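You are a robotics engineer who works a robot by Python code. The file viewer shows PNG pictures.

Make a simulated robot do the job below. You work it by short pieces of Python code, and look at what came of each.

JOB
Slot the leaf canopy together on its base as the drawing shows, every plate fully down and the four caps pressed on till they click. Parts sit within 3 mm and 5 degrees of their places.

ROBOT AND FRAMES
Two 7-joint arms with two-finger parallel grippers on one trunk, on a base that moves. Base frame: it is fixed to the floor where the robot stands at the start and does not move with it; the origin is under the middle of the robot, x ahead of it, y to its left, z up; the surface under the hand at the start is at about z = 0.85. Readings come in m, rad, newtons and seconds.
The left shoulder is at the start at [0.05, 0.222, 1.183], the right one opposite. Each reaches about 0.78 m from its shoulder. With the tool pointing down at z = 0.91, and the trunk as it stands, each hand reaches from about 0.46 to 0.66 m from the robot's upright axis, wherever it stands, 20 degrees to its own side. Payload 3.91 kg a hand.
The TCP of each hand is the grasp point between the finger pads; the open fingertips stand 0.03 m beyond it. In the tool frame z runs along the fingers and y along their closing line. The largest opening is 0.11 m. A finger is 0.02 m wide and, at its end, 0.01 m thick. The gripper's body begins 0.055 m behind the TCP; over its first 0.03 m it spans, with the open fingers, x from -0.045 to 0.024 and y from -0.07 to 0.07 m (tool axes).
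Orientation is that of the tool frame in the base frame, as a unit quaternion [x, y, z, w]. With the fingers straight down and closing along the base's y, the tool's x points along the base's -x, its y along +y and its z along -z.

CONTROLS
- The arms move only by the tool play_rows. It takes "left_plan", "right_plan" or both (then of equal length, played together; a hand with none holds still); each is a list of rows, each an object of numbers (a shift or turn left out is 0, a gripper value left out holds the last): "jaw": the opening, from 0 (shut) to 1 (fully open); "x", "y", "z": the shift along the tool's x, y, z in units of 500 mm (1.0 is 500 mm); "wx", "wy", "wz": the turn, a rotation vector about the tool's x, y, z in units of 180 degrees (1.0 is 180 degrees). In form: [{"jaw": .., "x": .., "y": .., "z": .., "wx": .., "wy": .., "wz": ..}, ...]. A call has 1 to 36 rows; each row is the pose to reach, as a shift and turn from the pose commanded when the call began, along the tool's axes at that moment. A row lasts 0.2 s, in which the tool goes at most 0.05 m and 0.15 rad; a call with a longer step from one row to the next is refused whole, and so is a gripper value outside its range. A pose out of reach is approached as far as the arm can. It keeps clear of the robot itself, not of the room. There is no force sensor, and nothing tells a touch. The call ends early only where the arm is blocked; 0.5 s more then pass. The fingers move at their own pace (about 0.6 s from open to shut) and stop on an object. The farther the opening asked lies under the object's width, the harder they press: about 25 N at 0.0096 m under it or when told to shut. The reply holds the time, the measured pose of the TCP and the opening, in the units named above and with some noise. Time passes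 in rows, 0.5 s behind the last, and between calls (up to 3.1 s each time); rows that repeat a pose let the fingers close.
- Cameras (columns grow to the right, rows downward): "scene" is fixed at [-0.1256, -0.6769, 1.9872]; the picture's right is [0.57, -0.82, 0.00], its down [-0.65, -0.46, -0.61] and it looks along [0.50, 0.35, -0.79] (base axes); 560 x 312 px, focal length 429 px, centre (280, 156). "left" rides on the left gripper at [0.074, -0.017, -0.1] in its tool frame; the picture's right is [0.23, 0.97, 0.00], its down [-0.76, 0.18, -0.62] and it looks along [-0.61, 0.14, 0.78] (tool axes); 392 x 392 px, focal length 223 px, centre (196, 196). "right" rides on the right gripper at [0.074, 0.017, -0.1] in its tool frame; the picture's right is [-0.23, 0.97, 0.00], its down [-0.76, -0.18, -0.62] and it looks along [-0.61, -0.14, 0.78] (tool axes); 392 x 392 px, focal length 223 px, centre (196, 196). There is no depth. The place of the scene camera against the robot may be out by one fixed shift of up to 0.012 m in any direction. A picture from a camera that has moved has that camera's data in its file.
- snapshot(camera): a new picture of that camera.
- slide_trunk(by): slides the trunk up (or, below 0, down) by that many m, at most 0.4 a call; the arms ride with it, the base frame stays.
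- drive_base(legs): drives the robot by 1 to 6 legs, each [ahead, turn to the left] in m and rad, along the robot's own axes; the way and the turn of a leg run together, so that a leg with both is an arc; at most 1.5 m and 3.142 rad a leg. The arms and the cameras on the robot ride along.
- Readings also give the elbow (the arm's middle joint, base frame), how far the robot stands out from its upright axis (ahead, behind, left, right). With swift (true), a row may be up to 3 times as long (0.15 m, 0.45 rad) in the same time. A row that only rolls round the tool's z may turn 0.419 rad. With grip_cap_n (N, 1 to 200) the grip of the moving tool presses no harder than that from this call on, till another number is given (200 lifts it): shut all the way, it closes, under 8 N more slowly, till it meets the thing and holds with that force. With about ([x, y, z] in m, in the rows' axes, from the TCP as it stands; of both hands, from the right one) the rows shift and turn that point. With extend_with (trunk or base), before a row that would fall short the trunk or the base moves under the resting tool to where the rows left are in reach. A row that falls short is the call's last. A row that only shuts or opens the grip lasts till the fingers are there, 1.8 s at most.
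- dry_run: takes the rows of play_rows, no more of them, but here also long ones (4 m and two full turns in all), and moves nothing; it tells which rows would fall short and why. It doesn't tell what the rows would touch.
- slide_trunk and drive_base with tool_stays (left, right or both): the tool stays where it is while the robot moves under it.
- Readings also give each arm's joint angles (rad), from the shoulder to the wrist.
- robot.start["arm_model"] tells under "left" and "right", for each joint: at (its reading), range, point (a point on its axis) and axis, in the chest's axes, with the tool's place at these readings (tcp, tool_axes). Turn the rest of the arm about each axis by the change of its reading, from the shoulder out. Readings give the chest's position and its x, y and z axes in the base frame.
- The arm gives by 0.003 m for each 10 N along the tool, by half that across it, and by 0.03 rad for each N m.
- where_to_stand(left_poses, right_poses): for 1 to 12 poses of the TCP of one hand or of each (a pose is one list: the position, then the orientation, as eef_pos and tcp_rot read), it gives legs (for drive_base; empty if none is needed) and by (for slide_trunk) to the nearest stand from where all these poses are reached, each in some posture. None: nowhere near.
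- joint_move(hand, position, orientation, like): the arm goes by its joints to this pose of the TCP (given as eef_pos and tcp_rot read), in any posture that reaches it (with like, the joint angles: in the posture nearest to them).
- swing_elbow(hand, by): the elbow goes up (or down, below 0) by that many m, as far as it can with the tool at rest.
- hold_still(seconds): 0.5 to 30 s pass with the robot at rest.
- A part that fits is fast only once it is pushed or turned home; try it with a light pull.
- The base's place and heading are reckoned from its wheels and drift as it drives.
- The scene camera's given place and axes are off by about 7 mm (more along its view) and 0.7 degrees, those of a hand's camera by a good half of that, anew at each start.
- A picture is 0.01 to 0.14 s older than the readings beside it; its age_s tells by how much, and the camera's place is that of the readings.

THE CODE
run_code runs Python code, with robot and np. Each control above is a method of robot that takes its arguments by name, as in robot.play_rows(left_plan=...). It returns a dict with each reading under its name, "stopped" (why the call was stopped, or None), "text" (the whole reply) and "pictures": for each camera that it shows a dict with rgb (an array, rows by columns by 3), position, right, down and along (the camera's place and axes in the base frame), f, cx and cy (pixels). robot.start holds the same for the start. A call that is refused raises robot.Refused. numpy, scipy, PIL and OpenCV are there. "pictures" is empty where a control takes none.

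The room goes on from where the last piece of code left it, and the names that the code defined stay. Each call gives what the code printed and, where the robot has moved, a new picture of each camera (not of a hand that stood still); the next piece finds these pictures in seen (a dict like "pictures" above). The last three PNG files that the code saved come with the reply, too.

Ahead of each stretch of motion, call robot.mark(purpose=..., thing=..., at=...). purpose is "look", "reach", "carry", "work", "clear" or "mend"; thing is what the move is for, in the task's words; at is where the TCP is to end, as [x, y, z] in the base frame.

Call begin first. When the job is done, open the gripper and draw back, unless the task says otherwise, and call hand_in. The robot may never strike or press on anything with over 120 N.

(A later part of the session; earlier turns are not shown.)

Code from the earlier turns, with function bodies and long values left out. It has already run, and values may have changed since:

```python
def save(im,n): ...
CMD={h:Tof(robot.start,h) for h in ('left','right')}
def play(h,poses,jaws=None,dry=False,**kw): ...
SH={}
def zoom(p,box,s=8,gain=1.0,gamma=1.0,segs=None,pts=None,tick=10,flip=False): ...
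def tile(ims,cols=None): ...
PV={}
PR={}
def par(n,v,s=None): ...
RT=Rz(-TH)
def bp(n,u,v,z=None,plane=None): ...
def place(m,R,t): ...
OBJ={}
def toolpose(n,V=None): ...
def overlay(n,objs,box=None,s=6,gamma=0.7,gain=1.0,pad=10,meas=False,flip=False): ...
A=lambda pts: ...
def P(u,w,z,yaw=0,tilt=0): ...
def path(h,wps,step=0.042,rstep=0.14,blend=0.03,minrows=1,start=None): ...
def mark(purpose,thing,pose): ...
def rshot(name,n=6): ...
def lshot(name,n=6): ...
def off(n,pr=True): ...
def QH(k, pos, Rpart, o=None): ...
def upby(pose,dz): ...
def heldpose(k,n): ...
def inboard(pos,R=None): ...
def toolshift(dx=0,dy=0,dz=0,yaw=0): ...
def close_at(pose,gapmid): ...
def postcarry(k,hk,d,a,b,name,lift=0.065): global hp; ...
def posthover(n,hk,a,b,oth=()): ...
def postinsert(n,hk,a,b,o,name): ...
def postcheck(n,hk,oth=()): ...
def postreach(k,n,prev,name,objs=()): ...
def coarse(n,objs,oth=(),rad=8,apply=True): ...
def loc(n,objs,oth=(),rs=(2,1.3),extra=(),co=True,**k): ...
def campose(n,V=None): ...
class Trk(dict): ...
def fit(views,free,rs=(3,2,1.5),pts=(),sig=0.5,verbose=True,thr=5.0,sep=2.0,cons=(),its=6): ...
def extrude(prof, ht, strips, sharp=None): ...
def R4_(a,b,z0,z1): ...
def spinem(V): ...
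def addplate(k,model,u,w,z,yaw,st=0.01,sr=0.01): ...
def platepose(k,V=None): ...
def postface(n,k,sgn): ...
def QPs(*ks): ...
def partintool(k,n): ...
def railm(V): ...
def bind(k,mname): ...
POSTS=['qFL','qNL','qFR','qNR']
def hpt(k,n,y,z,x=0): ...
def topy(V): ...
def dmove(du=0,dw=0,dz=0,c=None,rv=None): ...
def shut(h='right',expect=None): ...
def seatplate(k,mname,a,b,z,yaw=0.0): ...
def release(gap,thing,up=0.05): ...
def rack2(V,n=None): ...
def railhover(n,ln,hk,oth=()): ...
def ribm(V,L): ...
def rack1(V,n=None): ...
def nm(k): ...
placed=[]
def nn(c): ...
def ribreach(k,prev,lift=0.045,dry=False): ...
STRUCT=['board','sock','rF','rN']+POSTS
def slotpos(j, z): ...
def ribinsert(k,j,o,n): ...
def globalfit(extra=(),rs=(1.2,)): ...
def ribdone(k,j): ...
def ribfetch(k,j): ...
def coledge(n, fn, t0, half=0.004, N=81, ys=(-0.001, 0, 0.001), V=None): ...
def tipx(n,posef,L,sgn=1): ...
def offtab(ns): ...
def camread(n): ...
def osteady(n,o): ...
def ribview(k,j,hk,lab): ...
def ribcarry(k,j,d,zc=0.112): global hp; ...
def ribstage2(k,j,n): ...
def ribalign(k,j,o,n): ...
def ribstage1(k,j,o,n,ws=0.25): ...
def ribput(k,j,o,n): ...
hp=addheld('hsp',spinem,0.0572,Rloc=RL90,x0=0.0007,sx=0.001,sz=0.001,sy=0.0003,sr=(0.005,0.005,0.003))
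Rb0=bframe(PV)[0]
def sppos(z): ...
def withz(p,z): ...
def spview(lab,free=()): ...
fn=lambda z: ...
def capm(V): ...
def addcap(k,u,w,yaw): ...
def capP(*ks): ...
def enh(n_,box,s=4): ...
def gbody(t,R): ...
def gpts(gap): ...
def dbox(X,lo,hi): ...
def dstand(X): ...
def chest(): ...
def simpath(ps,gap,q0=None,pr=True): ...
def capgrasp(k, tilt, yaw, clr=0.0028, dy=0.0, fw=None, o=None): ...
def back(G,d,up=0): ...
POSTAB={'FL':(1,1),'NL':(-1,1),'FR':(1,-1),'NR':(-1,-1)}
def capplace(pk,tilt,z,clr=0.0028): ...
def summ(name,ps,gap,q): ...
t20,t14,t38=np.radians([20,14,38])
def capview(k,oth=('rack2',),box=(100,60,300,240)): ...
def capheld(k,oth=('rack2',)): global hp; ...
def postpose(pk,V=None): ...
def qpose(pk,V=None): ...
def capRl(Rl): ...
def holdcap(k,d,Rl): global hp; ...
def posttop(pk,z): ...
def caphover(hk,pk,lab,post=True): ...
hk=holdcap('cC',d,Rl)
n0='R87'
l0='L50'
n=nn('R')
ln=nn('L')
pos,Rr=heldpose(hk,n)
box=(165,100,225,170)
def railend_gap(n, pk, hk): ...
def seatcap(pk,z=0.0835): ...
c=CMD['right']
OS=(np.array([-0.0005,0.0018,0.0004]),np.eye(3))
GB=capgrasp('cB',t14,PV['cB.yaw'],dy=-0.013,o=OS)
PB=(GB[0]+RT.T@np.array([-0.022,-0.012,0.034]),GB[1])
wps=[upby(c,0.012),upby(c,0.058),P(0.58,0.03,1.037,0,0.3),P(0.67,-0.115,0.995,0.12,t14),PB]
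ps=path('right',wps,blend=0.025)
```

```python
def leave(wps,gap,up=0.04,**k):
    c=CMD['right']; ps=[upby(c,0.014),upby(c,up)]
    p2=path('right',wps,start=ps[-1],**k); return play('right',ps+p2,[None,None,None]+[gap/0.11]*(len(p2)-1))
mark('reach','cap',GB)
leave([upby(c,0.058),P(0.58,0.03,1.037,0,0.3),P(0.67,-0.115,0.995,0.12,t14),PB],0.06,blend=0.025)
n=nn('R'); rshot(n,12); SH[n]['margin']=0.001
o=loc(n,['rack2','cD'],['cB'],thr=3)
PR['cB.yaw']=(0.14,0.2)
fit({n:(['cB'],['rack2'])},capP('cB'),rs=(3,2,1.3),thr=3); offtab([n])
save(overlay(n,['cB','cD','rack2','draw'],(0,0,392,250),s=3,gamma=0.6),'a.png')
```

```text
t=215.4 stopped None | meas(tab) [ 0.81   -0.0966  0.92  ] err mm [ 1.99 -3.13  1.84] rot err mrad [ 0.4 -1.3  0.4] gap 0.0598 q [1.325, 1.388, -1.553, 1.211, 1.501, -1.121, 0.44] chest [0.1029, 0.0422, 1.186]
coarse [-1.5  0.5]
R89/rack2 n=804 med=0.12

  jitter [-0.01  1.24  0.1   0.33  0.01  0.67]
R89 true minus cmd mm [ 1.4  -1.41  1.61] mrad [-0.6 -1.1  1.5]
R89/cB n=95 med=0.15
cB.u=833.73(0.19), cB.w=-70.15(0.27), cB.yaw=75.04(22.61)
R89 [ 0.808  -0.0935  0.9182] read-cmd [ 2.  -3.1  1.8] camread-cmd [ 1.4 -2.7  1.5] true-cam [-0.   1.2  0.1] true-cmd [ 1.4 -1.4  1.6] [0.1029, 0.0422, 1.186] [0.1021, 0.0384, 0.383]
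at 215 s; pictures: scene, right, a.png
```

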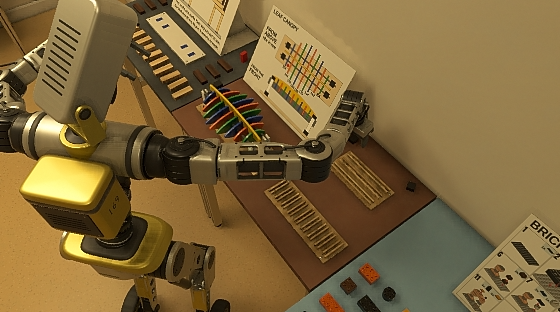

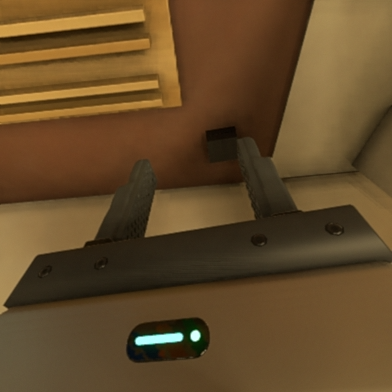

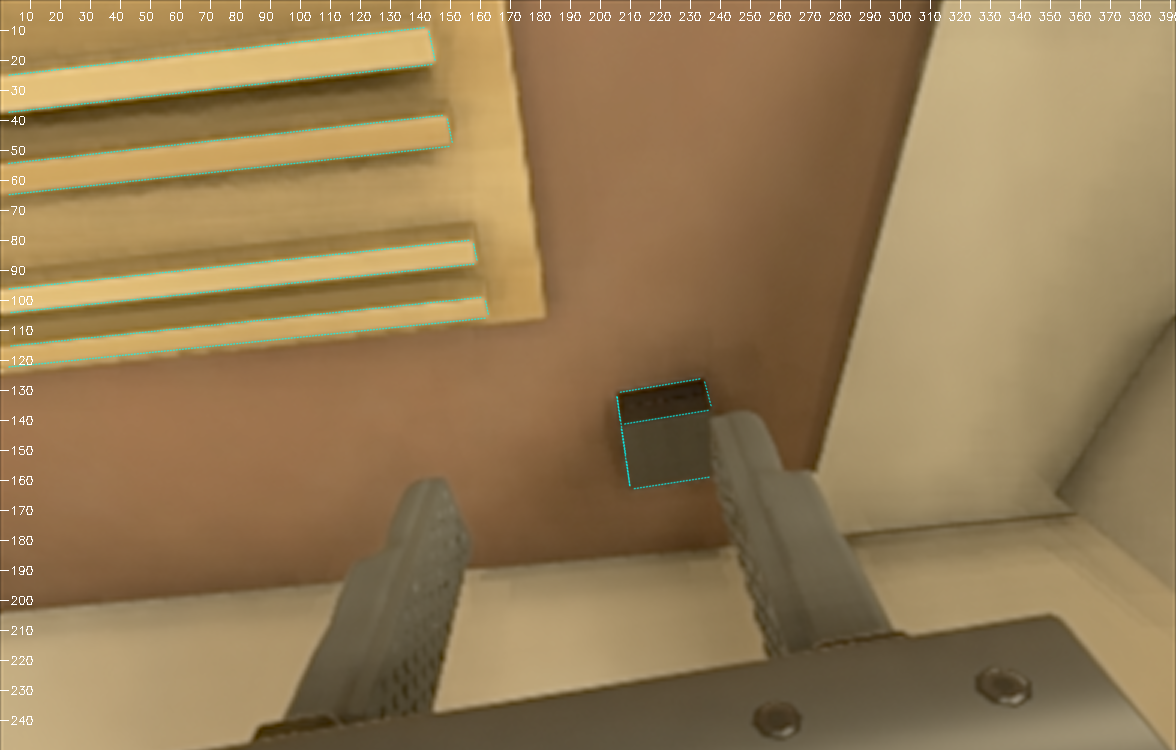

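```python
print('stand edge',[np.round(bp(n,*p,z=PV['zt']+0.002),4) for p in ((313,3),(273,155))])
OS=(np.array([-0.0008,0.0006,0.0]),np.eye(3))
GB=capgrasp('cB',t14,PV['cB.yaw'],dy=-0.012,o=OS,clr=0.003)
ps=path('right',[back(GB,0.018),back(GB,0.003)],blend=0.008,step=0.02)+[GB]
simpath(ps,0.06)
play('right',ps)
o,n=capview('cB',('rack2',))
```

```text
stand edge [array([ 0.7457, -0.0211,  0.8516]), array([ 0.8558, -0.0215,  0.8516])]
tcp | wall stand armstand table rack canopy ikerr | q
[ 0.812 -0.09   0.914] [ 49  14  49  33  22 104   0] [ 1.31  1.36 -1.56  1.19  1.5  -1.11  0.46]
[ 0.821 -0.084  0.904] [40  8 36 23 23 99  0] [ 1.3   1.31 -1.56  1.12  1.51 -1.09  0.48]
[ 0.827 -0.082  0.892] [35  6 27 11 25 98  0] [ 1.28  1.28 -1.57  1.06  1.52 -1.07  0.47]
[ 0.828 -0.082  0.887] [34  6 25  6 23 98  0] [ 1.27  1.26 -1.57  1.04  1.53 -1.05  0.46]
[ 0.829 -0.082  0.884] [33  6 24  3 23 98  0] [ 1.26  1.26 -1.57  1.03  1.53 -1.05  0.46]
t=216.9 stopped None | meas(tab) [ 0.8301 -0.0818  0.8835] err mm [ 1.44  0.07 -0.46] rot err mrad [-2.6  1.1  0.8] gap 0.0598 q [1.255, 1.257, -1.559, 1.028, 1.525, -1.052, 0.454] chest [0.1029, 0.042, 1.186]
coarse [1.5 0. ]
R90/cB n=112 med=0.16; R90/rack2 n=433 med=0.11

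  jitter [-0.32 -0.61  0.25 -0.22 -0.1  -0.28]
R90 true minus cmd mm [ 0.45 -0.81  0.24] mrad [-2.2  0.5  2.1]
cap in tool [ 2.94 12.25 34.94] yaw err 2.1 lowest finger corner mm 3.06
R90 [ 0.8287 -0.0819  0.884 ] read-cmd [ 1.4  0.1 -0.5] camread-cmd [ 0.8 -0.2 -0. ] true-cam [-0.3 -0.6  0.2] true-cmd [ 0.4 -0.8  0.2] [0.1029, 0.042, 1.186] [0.1021, 0.0384, 0.383]
at 217 s; pictures: scene, right, a.png
```

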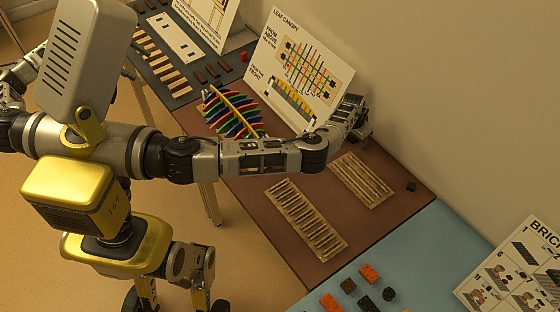

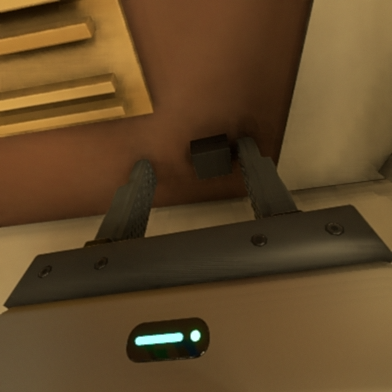

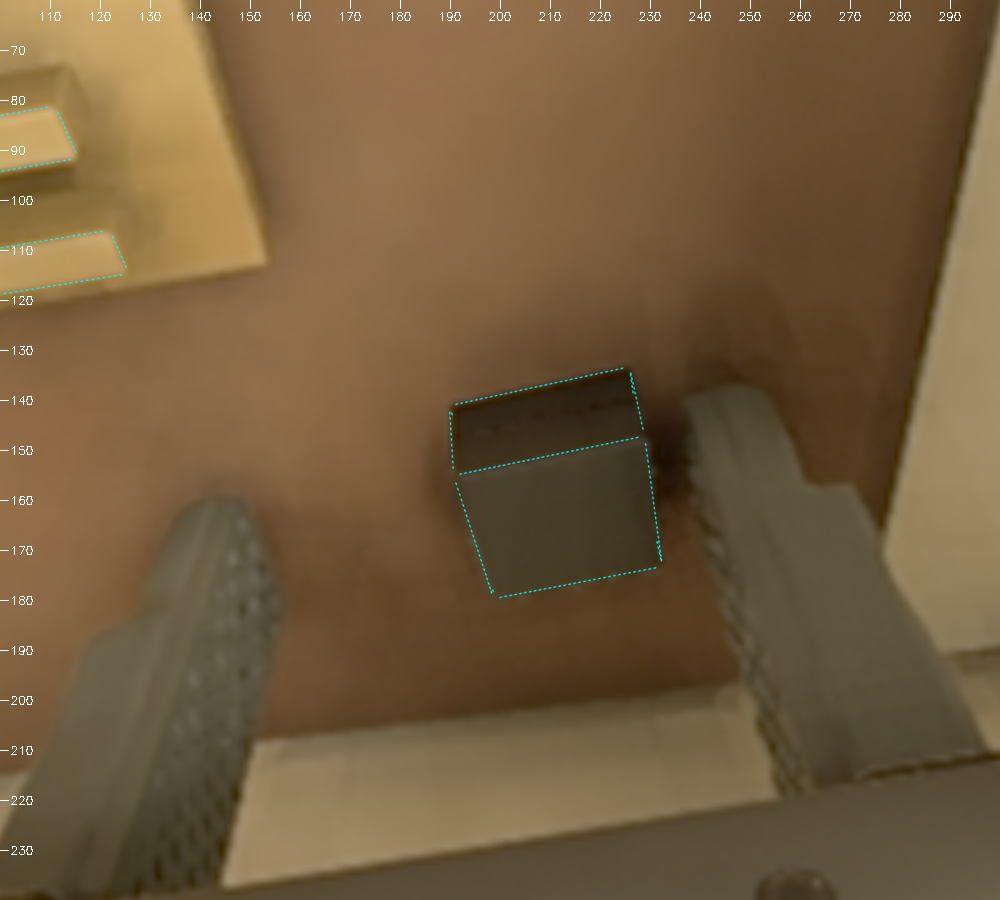

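```python
c=CMD['right']
r=play('right',[c,c,c,c],[0.048/0.11,0.036/0.11,0.026/0.11,0.0])
print(r['right_finger_gap'])
if abs(r['right_finger_gap']-0.0238)>0.002: raise RuntimeError('gap')
t,R=toolpose(n); sh=-0.01225*R[:,1]; PV['cB.u']+=sh[0]; PV['cB.w']+=sh[1]
PR['cB.u']=(PV['cB.u'],0.003); PR['cB.w']=(PV['cB.w'],0.001); PR['cB.yaw']=(PV['cB.yaw'],0.01)
d,Rl,n=capheld('cB',('rack2',)); print(np.round(Rl,3))
```

```text
t=218.7 stopped None | meas(tab) [ 0.8301 -0.0819  0.8834] err mm [ 1.48 -0.03 -0.56] rot err mrad [-2.6  1.1  0.8] gap 0.0242 q [1.255, 1.258, -1.559, 1.03, 1.525, -1.052, 0.454] chest [0.1029, 0.0421, 1.186]
0.0242
coarse [1.5 0. ]
R91/rack2 n=433 med=0.12

  jitter [-0.35 -0.59  0.26 -0.28  0.13  0.2 ]
R91 true minus cmd mm [ 0.45 -0.89  0.15] mrad [-2.3  0.8  2.6]
R91/cB n=79 med=0.07
cB.u=835.12(0.16), cB.w=-82.47(0.21), cB.yaw=75.56(9.22)
cap in tool [ 2.49 -0.06 34.99] lowest finger corner 2.98
R91 [ 0.8287 -0.0819  0.884 ] read-cmd [ 1.5 -0.  -0.6] camread-cmd [ 0.8 -0.3 -0.1] true-cam [-0.3 -0.6  0.3] true-cmd [ 0.4 -0.9  0.2] [0.1029, 0.0421, 1.186] [0.1021, 0.0384, 0.383]
[[-0.971 -0.003 -0.241]
 [-0.002  1.    -0.002]
 [ 0.241 -0.002 -0.971]]
at 219 s; pictures: scene, right, a.png
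```

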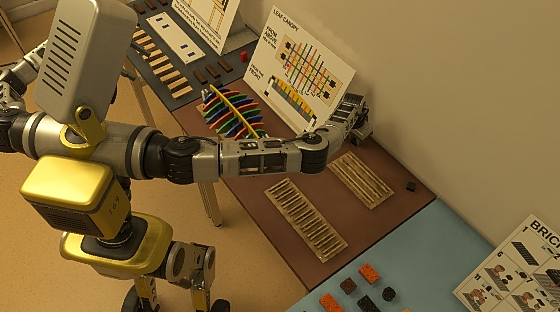

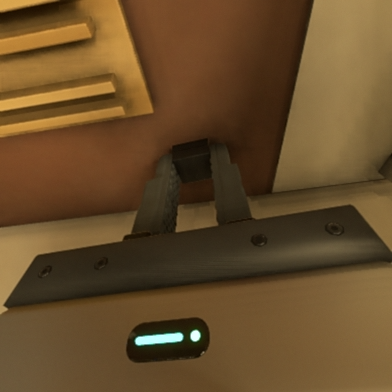

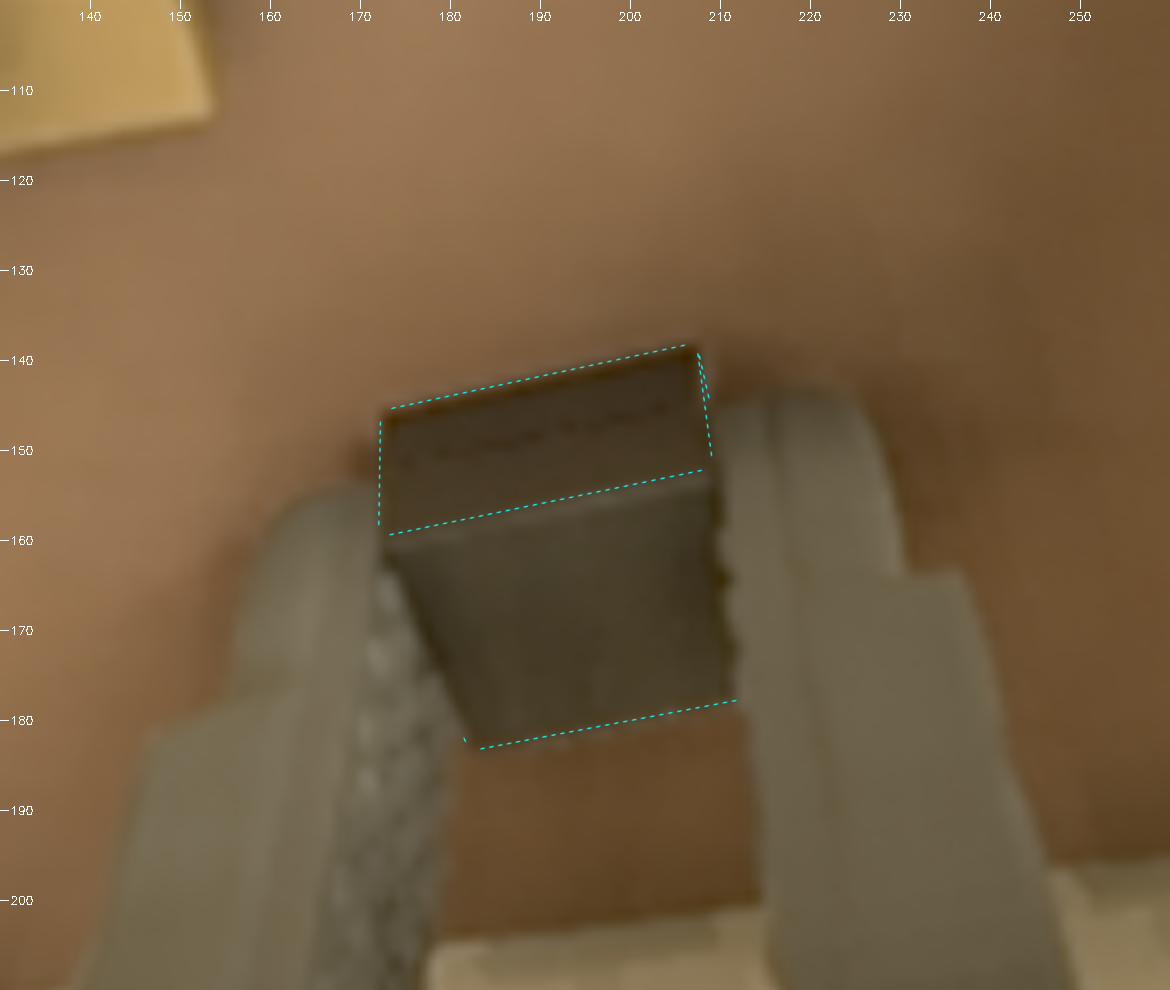

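```python
hk=holdcap('cB',d,Rl)
OP=(np.array([-0.0003,0.0018,0.0]),np.eye(3))
H=QH(hk,posttop('FR',0.093),Rb0,OP); c=CMD['right']
ps=[dmove(-0.001,-0.003,0.008)]; ps+=path('right',[dmove(-0.02,-0.02,0.04),P(0.68,-0.11,0.99,0.05,t14),(H[0]+RT.T@np.array([0.006,-0.012,0.032]),H[1]),upby(H,0.008)],start=ps[-1],blend=0.025,step=0.04)+[H]
simpath(ps,0.024)
r=play('right',ps,dry=True)
if 'every row is in reach' not in r['text']: raise RuntimeError
mark('carry','cap to the far right post',upby(H,-0.01))
play('right',ps)
o,n=caphover(hk,'FR','hover')
```

```text
tcp | wall stand armstand table rack canopy ikerr | q
[ 0.828 -0.085  0.892] [ 34   9  29  11  24 101   0] [ 1.27  1.28 -1.55  1.05  1.52 -1.07  0.46]
[ 0.819 -0.093  0.906] [ 43  17  44  25  20 104   0] [ 1.29  1.34 -1.55  1.13  1.5  -1.1   0.48]
[ 0.794 -0.103  0.931] [ 68  27  74  50  35 104   0] [ 1.32  1.46 -1.53  1.32  1.47 -1.15  0.55]
[ 0.761 -0.105  0.948] [101  34 104  67  52 103   0] [ 1.34  1.57 -1.51  1.51  1.43 -1.2   0.64]
[ 0.728 -0.107  0.965] [134  60 138  84  69 103   0] [ 1.35  1.67 -1.49  1.69  1.41 -1.25  0.72]
[ 0.695 -0.108  0.982] [167  77 174 101  86  98   0] [ 1.37  1.76 -1.47  1.85  1.41 -1.29  0.79]
[ 0.665 -0.092  0.994] [197  88 199 113 101  89   0] [ 1.38  1.79 -1.44  1.99  1.39 -1.35  0.9 ]
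[ 0.642 -0.063  1.   ] [220  98 216 119 113  60   0] [ 1.39  1.76 -1.42  2.09  1.38 -1.41  1.04]
[ 0.619 -0.034  1.006] [243 118 236 125 134  35   0] [ 1.4   1.71 -1.4   2.18  1.37 -1.47  1.19]
[ 0.596 -0.006  1.012] [266 141 259 131 160   9   0] [ 1.42  1.64 -1.38  2.25  1.36 -1.54  1.34]
[0.573 0.023 1.018] [289 164 283 137 190   7   0] [ 1.43  1.54 -1.37  2.31  1.37 -1.61  1.49]
[0.559 0.043 1.008] [303 171 288 127 203  -2   0] [ 1.42  1.46 -1.38  2.34  1.34 -1.62  1.59]
[0.557 0.048 0.997] [306 168 283 116 201 -14   0] [ 1.39  1.44 -1.4   2.34  1.31 -1.6   1.62]
[0.557 0.048 0.989] [306 164 277 108 197 -22   0] [ 1.38  1.44 -1.42  2.34  1.28 -1.58  1.63]
14 every row is in reach
t=222.0 stopped None | meas(tab) [0.5566 0.0473 0.9865] err mm [ 0.07 -0.84 -2.42] rot err mrad [ 2.1 -2.8 -0.3] gap 0.0242 q [1.328, 1.438, -1.384, 2.339, 1.265, -1.567, 1.63] chest [0.1025, 0.0418, 1.1886]
coarse [-1.   0.5]
R92/board n=84 med=0.07; R92/sock n=139 med=0.33; R92/rF n=52 med=0.21; R92/rN n=344 med=0.29; R92/qFR n=11 med=0.37; R92/qNR n=147 med=0.38; R92/draw n=112 med=0.14; R92/sG84 n=113 med=0.65; R92/sO112 n=196 med=0.53; R92/sB144 n=217 med=0.32; R92/sG170b n=92 med=0.26; R92/sO186 n=33 med=0.22; R92/ssp n=360 med=0.21; R92/hcB n=67 med=0.08
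hcB.x=2.29(0.18), hcB.y=0.01(0.16), hcB.z=34.90(0.26), hcB.rx=0.04(2.97), hcB.ry=0.44(4.65), hcB.rz=-0.09(2.94)
  jitter [-0.92  0.51  0.62 -0.32 -1.38  0.28]
R92 true minus cmd mm [-0.65 -0.38 -1.34] mrad [ 2.1 -3.5  1.5]
L52/board n=154 med=0.33; L52/sock n=91 med=0.20; L52/qFL n=64 med=0.18; L52/qNL n=81 med=0.14; L52/qFR n=5 med=0.10; L52/qNR n=26 med=0.17

  jitter [-0.23  0.15 -0.39  0.01  1.27 -0.93]
L52 true minus cmd mm [-0.73 -1.69 -0.65] mrad [-0.8  0.8 -0.4]
R92 true minus cmd mm [-0.65 -0.38 -1.34] mrad [ 2.  -3.5  1.5]
hover cap minus post (u,w,z above base) [-0.8   1.39 91.82] rot [ 2.  -3.   1.6] post top [  26.19 -143.67   89.  ] in hand [ 2.3   0.01 34.9   0.04  0.46 -0.11]
R92 [0.5566 0.0482 0.9889] read-cmd [ 0.1 -0.8 -2.4] camread-cmd [ 0.3 -0.9 -2. ] true-cam [-0.9  0.5  0.6] true-cmd [-0.7 -0.4 -1.3] [0.1025, 0.0418, 1.1886] [0.1021, 0.0384, 0.383]
at 222 s; pictures: scene, right, a.png
```

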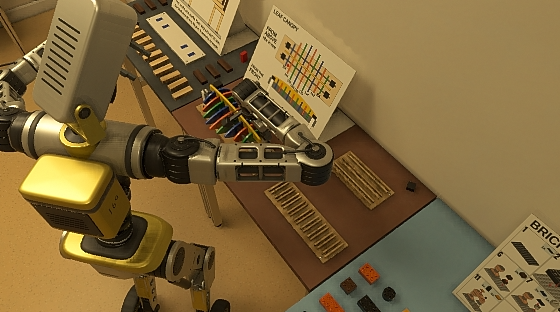

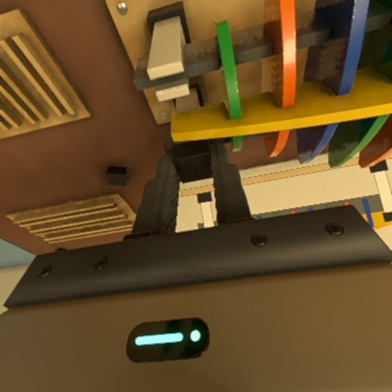

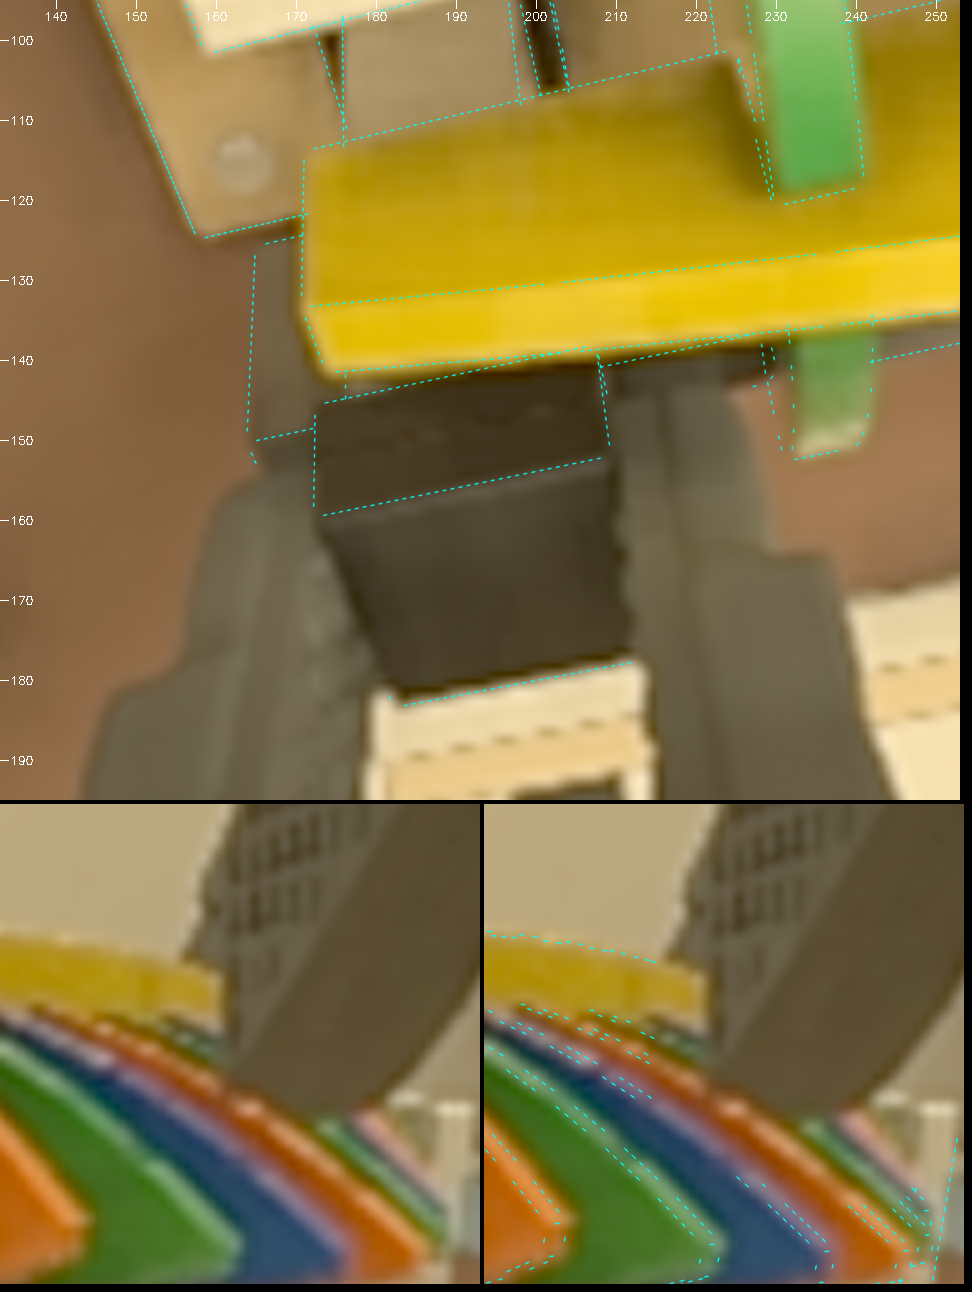

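```python
mark('work','cap pressed onto the far right post',dmove(0.0005,-0.001,-0.0085))
r=play('right',[dmove(0.0005,-0.001,-0.0008),dmove(0.0005,-0.001,-0.0035),dmove(0.0005,-0.001,-0.0068)])
o,n=caphover(hk,'FR','on the post')
```

```text
t=223.1 stopped None | meas(tab) [0.5571 0.0456 0.9809] err mm [ 0.07 -1.58 -1.22] rot err mrad [ 1.8 -2.9  1.7] gap 0.0242 q [1.312, 1.445, -1.393, 2.337, 1.248, -1.55, 1.627] chest [0.1026, 0.0418, 1.1886]
coarse [ 0.  -0.5]
R93/board n=86 med=0.05; R93/sock n=198 med=0.25; R93/rF n=37 med=0.15; R93/rN n=330 med=0.32; R93/qFR n=8 med=0.24; R93/qNR n=142 med=0.40; R93/draw n=36 med=0.11; R93/sG84 n=130 med=0.73; R93/sO112 n=205 med=0.58; R93/sB144 n=226 med=0.29; R93/sG170b n=77 med=0.25; R93/sO186 n=26 med=0.18; R93/ssp n=379 med=0.24; R93/hcB n=56 med=0.15
hcB.x=2.34(0.19), hcB.y=-0.00(0.16), hcB.z=34.85(0.26), hcB.rx=0.08(2.98), hcB.ry=-0.46(4.69), hcB.rz=-0.19(2.96)
  jitter [-0.43  0.02  0.86 -0.25 -0.74  0.11]
R93 true minus cmd mm [-0.27 -1.2  -0.46] mrad [ 1.7 -3.5  2.3]
L53/board n=155 med=0.33; L53/sock n=96 med=0.19; L53/qFL n=65 med=0.19; L53/qNL n=82 med=0.14; L53/qFR n=5 med=0.23; L53/qNR n=27 med=0.19

  jitter [-0.23  0.08 -0.44 -0.05  1.23 -0.37]
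L53 true minus cmd mm [-0.65 -1.75 -0.41] mrad [-0.3  0.4 -0.5]
R93 true minus cmd mm [-0.26 -1.18 -0.48] mrad [ 1.6 -3.5  2.2]
on the post cap minus post (u,w,z above base) [ 0.12 -0.26 85.92] rot [ 1.5 -3.9  2.4] post top [  26.13 -143.84   89.  ] in hand [ 2.34 -0.01 34.85  0.05 -0.44 -0.16]
R93 [0.5571 0.0472 0.9821] read-cmd [ 0.1 -1.6 -1.2] camread-cmd [ 0.2 -1.2 -1.3] true-cam [-0.4  0.   0.8] true-cmd [-0.3 -1.2 -0.5] [0.1026, 0.0418, 1.1886] [0.1021, 0.0384, 0.383]
at 223 s; pictures: scene, right, a.png
```

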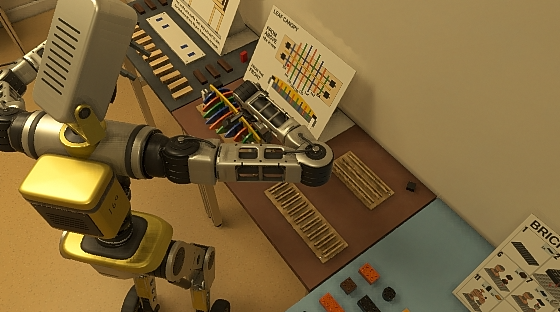

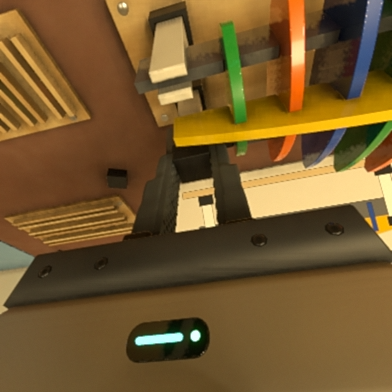

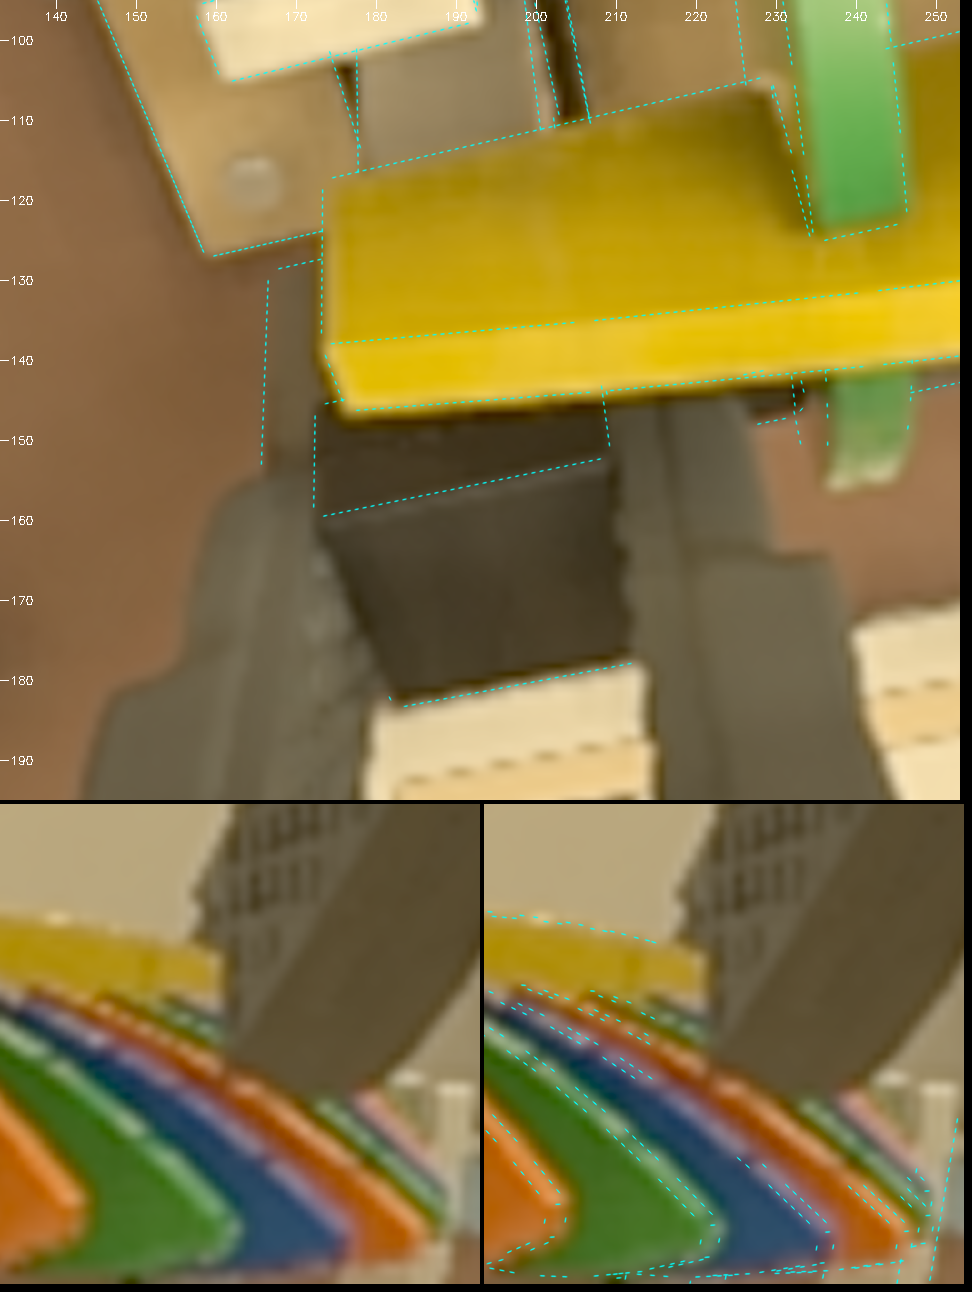

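```python
def cappress(hk,pk,n,name,F=0.0095):
    z0=inboard(heldpose(hk,n)[0])[2]/1000; o0=-off(n,False)[0][2]
    dz=0.0834-z0-F
    play('right',[dmove(0,0,-0.004),dmove(0,0,dz*0.7),dmove(0,0,dz)])
    o,n1=caphover(hk,pk,'pressed',post=False)
    return o0,n1
def cappull(hk,pk,n1,o0,name,lift=0.0022):
    o1=-off(n1,False)[0][2]; up=o1-o0
    mark('work','light pull on the %s cap'%name,dmove(0,0,up+lift))
    play('right',[dmove(0,0,up*0.7),dmove(0,0,up),dmove(0,0,up+lift)])
    n=nn('R'); ln=nn('L'); rshot(n,12); SH[n]['margin']=0.0006; lshot(ln,14)
    o=loc(n,['board','sock','draw',hk],[q for q in STRUCT+placed if q not in ('board','sock')],extra=hp,thr=3)
    OBJ['hx']=lambda V,m:OBJ[hk](V,n)
    loc(ln,['board','sock'],['hx','rF','rN']+placed+POSTS,co=False)
    for m in (n1,n): print(m,'cap z',inboard(heldpose(hk,m)[0])[2],'true-cmd z',round(-off(m,False)[0][2]*1000,2),'rail edge under cap',railend_gap(m,pk,hk))
    print('unloaded true-cmd z',round(o0*1000,2)); offtab([n])
    return n,ln
o0,n1=cappress(hk,'FR',n,'far right')
z1=inboard(heldpose(hk,n1)[0])[2]
if z1>84.5: raise RuntimeError('cap high')
n2,ln2=cappull(hk,'FR',n1,o0,'far right')
box=(140,85,260,190)
save(tile([overlay(m,STRUCT+placed+[hk],box,s=5,gamma=0.5) for m in (n1,n2)],2),'a.png')
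```

```text
t=223.8 stopped None | meas(tab) [0.5574 0.046  0.9795] err mm [ 0.35 -1.16  9.4 ] rot err mrad [  5.7 -12.5  -0.2] gap 0.0242 q [1.3, 1.445, -1.396, 2.339, 1.229, -1.538, 1.632] chest [0.1003, 0.0423, 1.1885]
coarse [-0.5  1.5]
R94/board n=86 med=0.07; R94/sock n=202 med=0.31; R94/rF n=22 med=0.28; R94/rN n=332 med=0.38; R94/qFR n=8 med=0.44; R94/qNR n=152 med=0.41; R94/draw n=35 med=0.12; R94/sG84 n=126 med=0.76; R94/sO112 n=203 med=0.55; R94/sB144 n=231 med=0.29; R94/sG170b n=76 med=0.28; R94/sO186 n=23 med=0.21; R94/ssp n=380 med=0.23; R94/hcB n=55 med=0.21
hcB.x=2.21(0.19), hcB.y=-0.00(0.16), hcB.z=34.80(0.26), hcB.rx=0.15(2.98), hcB.ry=-0.31(4.74), hcB.rz=-0.36(2.96)
  jitter [-1.17  0.44 -0.05 -1.57 -0.87  1.41]
R94 true minus cmd mm [-1.01 -0.89  9.13] mrad [  3.7 -11.7   1.8]
L54/board n=154 med=0.38; L54/sock n=97 med=0.17; L54/qFL n=62 med=0.18; L54/qNL n=82 med=0.16; L54/qFR n=5 med=0.36; L54/qNR n=26 med=0.15

  jitter [-0.22 -0.54  0.27 -0.8   0.04 -0.45]
L54 true minus cmd mm [-2.03 -1.55 -0.39] mrad [-1.  -1.5 -0.8]
R94 true minus cmd mm [-1.   -0.9   9.12] mrad [  3.7 -11.7   1.8]
pressed cap minus post (u,w,z above base) [-0.28  0.1  83.6 ] rot [  3.6 -12.    2. ] post top [  26.13 -143.84   89.  ] in hand [ 2.26 -0.   34.82  0.07 -0.25 -0.19]
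R94 [0.5571 0.0472 0.9701] read-cmd [ 0.3 -1.2  9.4] camread-cmd [ 0.2 -1.3  9.2] true-cam [-1.2  0.4 -0.1] true-cmd [-1.  -0.9  9.1] [0.1003, 0.0423, 1.1885] [0.1021, 0.0383, 0.383]
t=224.9 stopped None | meas(tab) [0.5566 0.0448 0.9808] err mm [-0.49 -2.41 -1.09] rot err mrad [ 8.  -1.8  0.4] gap 0.0242 q [1.307, 1.452, -1.386, 2.337, 1.251, -1.543, 1.621] chest [0.104, 0.0415, 1.1886]
coarse [-0.5 -1. ]
R95/board n=87 med=0.08; R95/sock n=192 med=0.18; R95/draw n=48 med=0.10; R95/hcB n=59 med=0.10
hcB.x=2.34(0.21), hcB.y=-0.00(0.16), hcB.z=34.88(0.26), hcB.rx=0.10(2.97), hcB.ry=-0.15(4.73), hcB.rz=-0.29(2.95)
  jitter [ 0.59  0.02  0.32 -0.11  0.06  0.37]
R95 true minus cmd mm [ 0.65 -1.87  0.08] mrad [7.2 0.5 2.7]
L55/board n=154 med=0.37; L55/sock n=95 med=0.16

  jitter [ 0.23 -0.27 -0.11  0.5   0.41  0.41]
L55 true minus cmd mm [-1.18 -1.57 -0.22] mrad [-0.7  0.2  0.3]
R94 cap z 83.52 true-cmd z 9.12 rail edge under cap (np.float64(-31.34), np.float64(7.2))
R95 cap z 86.2 true-cmd z 0.08 rail edge under cap (np.float64(-31.08), np.float64(9.6))
unloaded true-cmd z -0.48
R95 [0.5571 0.0472 0.9819] read-cmd [-0.5 -2.4 -1.1] camread-cmd [ 0.1 -1.9 -0.2] true-cam [0.6 0.  0.3] true-cmd [ 0.7 -1.9  0.1] [0.104, 0.0415, 1.1886] [0.1021, 0.0384, 0.383]
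at 225 s; pictures: scene, a.png
```

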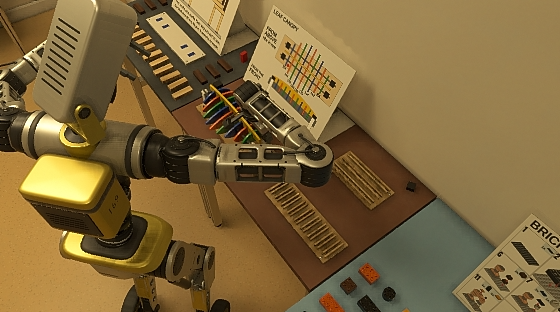

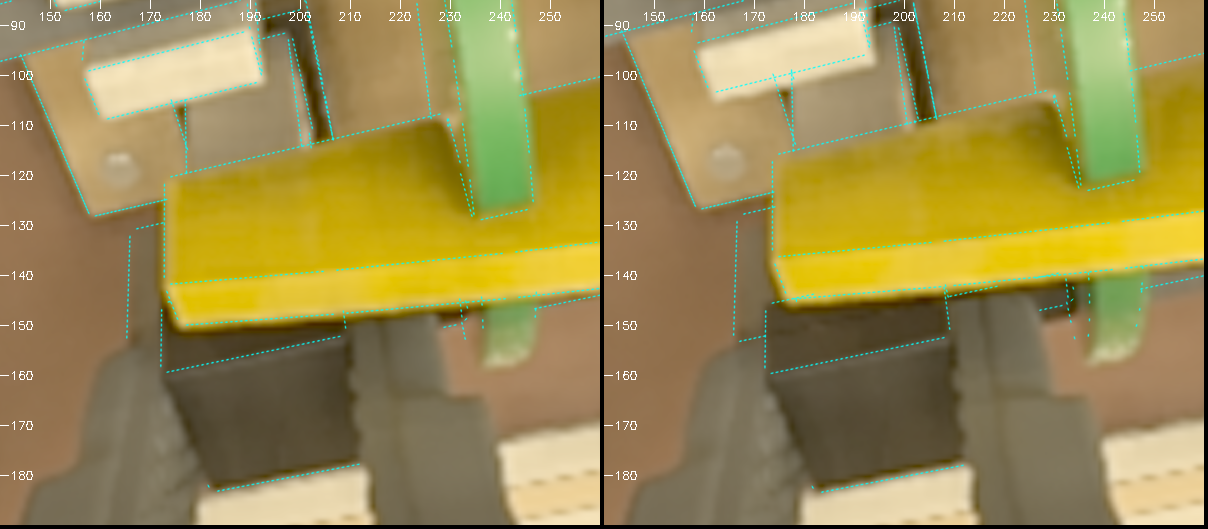

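```python
save(tile([zoom(SH[m],(155,118,250,168),s=12,gamma=0.45,gain=1.2) for m in ('R93','R94','R95')],1),'a.png')
for m in ('R93','R94','R95'):
    pos,Rr=heldpose(hk,m); tq=posttop('FR',0)
    fn=lambda t,y: np.array([tq[0],tq[1],pos[2]])+Rb0@np.array([0.003,0.0262+y,t])
    print(m,inboard(pos)[2],'rail top (far edge) under cap',np.round(np.array(coledge(m,fn,-0.001,half=0.005,ys=(-0.0004,0,0.0004)))*[1000,1],2))
```

```text
R93 85.89 rail top (far edge) under cap [ -3.58 102.67]
R94 83.52 rail top (far edge) under cap [-5.07 44.73]
R95 86.2 rail top (far edge) under cap [ -0.78 102.71]
at 225 s; pictures: a.png
```

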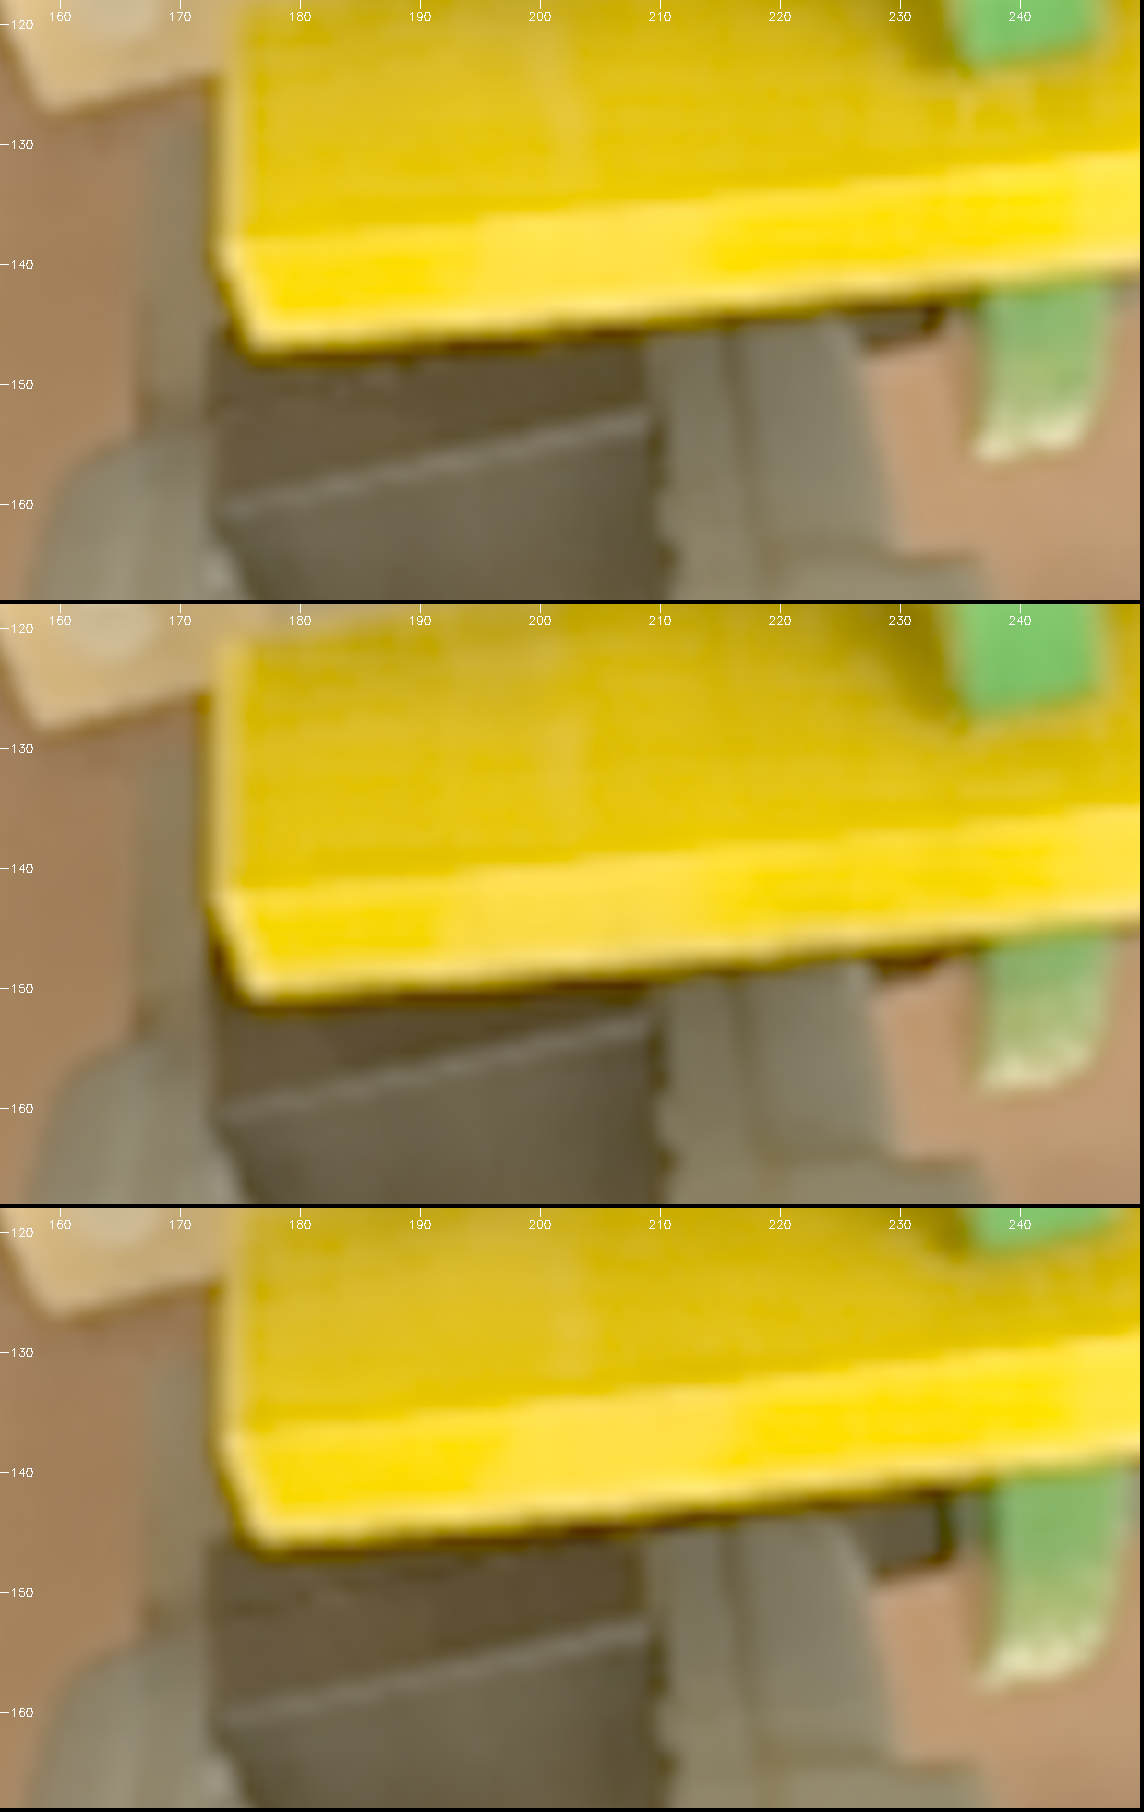

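```python
mark('work','far right cap and its post back down',dmove(0,0,-0.0042))
r=play('right',[dmove(-0.0003,0.0003,-0.0025),dmove(-0.0003,0.0003,-0.0044)])
seatcap('FR')
release(0.031,'cap',0.04)
t33=np.radians(33); yD=PV['cD.yaw']-np.pi/2
OS=(np.array([-0.0008,0.0015,0.0005]),np.eye(3))
GD=capgrasp('cD',t33,yD,dy=-0.006,o=OS)
c=CMD['right']; PD=(GD[0]-0.012*GD[1][:,2]+[0,0,0.008],GD[1])
wps=[dmove(0.004,-0.01,0.046),P(0.70,-0.17,0.985,-0.7,0.48),back(GD,0.05,0.012),PD]
ps=[upby(c,0.014),upby(c,0.036)]; ps+=path('right',wps,start=ps[-1],blend=0.025)
simpath(ps+[GD],0.05)
r=play('right',ps+[GD],dry=True)
```

```text
t=225.4 stopped None | meas(tab) [0.5568 0.0462 0.9795] err mm [ 0.05 -1.25  2.01] rot err mrad [ 6.3 -4.1  0.2] gap 0.0242 q [1.3, 1.449, -1.389, 2.337, 1.241, -1.539, 1.627] chest [0.1039, 0.0414, 1.1888]
t=226.0 stopped None | meas(tab) [0.5575 0.045  0.9793] err mm [ 0.7  -2.5   1.81] rot err mrad [-2.7  0.4  1.1] gap 0.0309 q [1.299, 1.442, -1.391, 2.332, 1.243, -1.546, 1.627] chest [0.1038, 0.0414, 1.1887]
tcp | wall stand armstand table rack canopy ikerr | q
[0.557 0.047 0.991] [306 165 279 110 190 -19   0] [ 1.33  1.44 -1.37  2.34  1.28 -1.58  1.63]
[0.557 0.047 1.013] [306 176 292 132 203   3   0] [ 1.37  1.44 -1.33  2.34  1.34 -1.64  1.62]
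[0.565 0.031 1.021] [298 172 293 140 195  11   0] [ 1.39  1.5  -1.31  2.34  1.36 -1.64  1.57]
[ 0.588 -0.003  1.016] [276 146 274 134 165   5   0] [ 1.37  1.6  -1.33  2.31  1.31 -1.61  1.56]
[ 0.611 -0.037  1.01 ] [254 119 253 128 141  27   0] [ 1.35  1.68 -1.36  2.26  1.26 -1.57  1.56]
[ 0.633 -0.071  1.003] [228  97 232 122 124  56   0] [ 1.33  1.74 -1.39  2.19  1.2  -1.52  1.57]
[ 0.656 -0.105  0.997] [202  93 212 115 103  67   0] [ 1.31  1.78 -1.41  2.11  1.16 -1.48  1.58]
[ 0.679 -0.139  0.991] [176 103 194 109  94  73   0] [ 1.3   1.8  -1.44  2.02  1.12 -1.44  1.6 ]
[ 0.703 -0.171  0.983] [150 113 176 103  87  86   0] [ 1.28  1.8  -1.46  1.9   1.09 -1.39  1.62]
[ 0.732 -0.199  0.973] [120 115 155  92  77 104   0] [ 1.27  1.75 -1.48  1.74  1.07 -1.36  1.62]
[ 0.761 -0.226  0.961] [ 90  97 138  81  65 128   0] [ 1.26  1.68 -1.5   1.55  1.07 -1.32  1.61]
[ 0.791 -0.253  0.95 ] [ 59  92 130  70  54 162   0] [ 1.24  1.59 -1.52  1.33  1.07 -1.27  1.58]
[ 0.819 -0.28   0.937] [ 30  99 131  57  41 197   0] [ 1.22  1.48 -1.53  1.07  1.1  -1.22  1.54]
[ 0.831 -0.296  0.914] [ 18 114 139  34  27 216   0] [ 1.17  1.41 -1.55  0.89  1.15 -1.12  1.49]
[ 0.835 -0.302  0.901] [ 14 121 143  21  26 224   0] [ 1.14  1.37 -1.56  0.82  1.18 -1.08  1.46]
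[ 0.838 -0.308  0.883] [ 11 126 147   3  20 230   0] [ 1.09  1.32 -1.56  0.72  1.23 -1.02  1.43]
16 every row is in reach
at 226 s; pictures: scene, right
```

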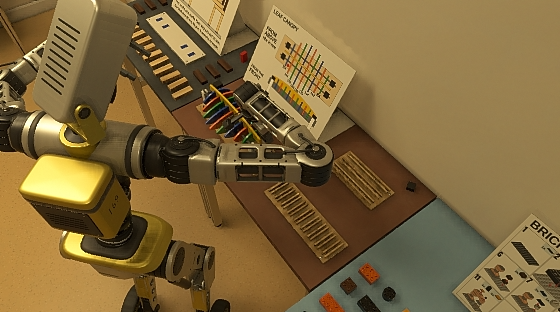

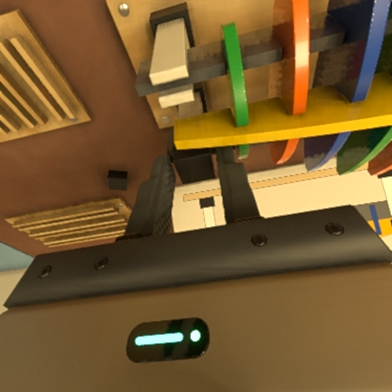

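```python
mark('reach','cap',GD)
play('right',ps,[None]*3+[0.05/0.11]*(len(ps)-3))
n=nn('R'); rshot(n,12); SH[n]['margin']=0.001
o=loc(n,['rack2','cD'],thr=3)
t,R=toolpose(n); print('cap in tool',R.T@(np.array([PV['cD.u'],PV['cD.w'],PV['zt']])-t)*1000); offtab([n])
save(overlay(n,['cD','rack2'],(0,0,392,250),s=3,gamma=0.6),'a.png')
```

```text
t=229.5 stopped None | meas(tab) [ 0.8368 -0.3032  0.9025] err mm [ 1.98 -0.95  1.25] rot err mrad [ 0.2 -3.1  1.6] gap 0.0497 q [1.161, 1.363, -1.578, 0.798, 1.194, -1.072, 1.447] chest [0.1039, 0.0414, 1.1888]
coarse [ 0.  -0.5]
R96/rack2 n=16 med=0.33; R96/cD n=118 med=0.33

  jitter [-0.37  0.44  0.07 -0.52 -1.59 -1.44]
R96 true minus cmd mm [ 1.24 -0.76  0.97] mrad [ 0.8 -2.7 -0.3]
cap in tool [12.531   5.1222 54.6869]
R96 [ 0.8348 -0.3022  0.9013] read-cmd [ 2.  -1.   1.2] camread-cmd [ 1.6 -1.2  0.9] true-cam [-0.4  0.4  0.1] true-cmd [ 1.2 -0.8  1. ] [0.1039, 0.0414, 1.1888] [0.1021, 0.0384, 0.383]
at 229 s; pictures: scene, right, a.png
```

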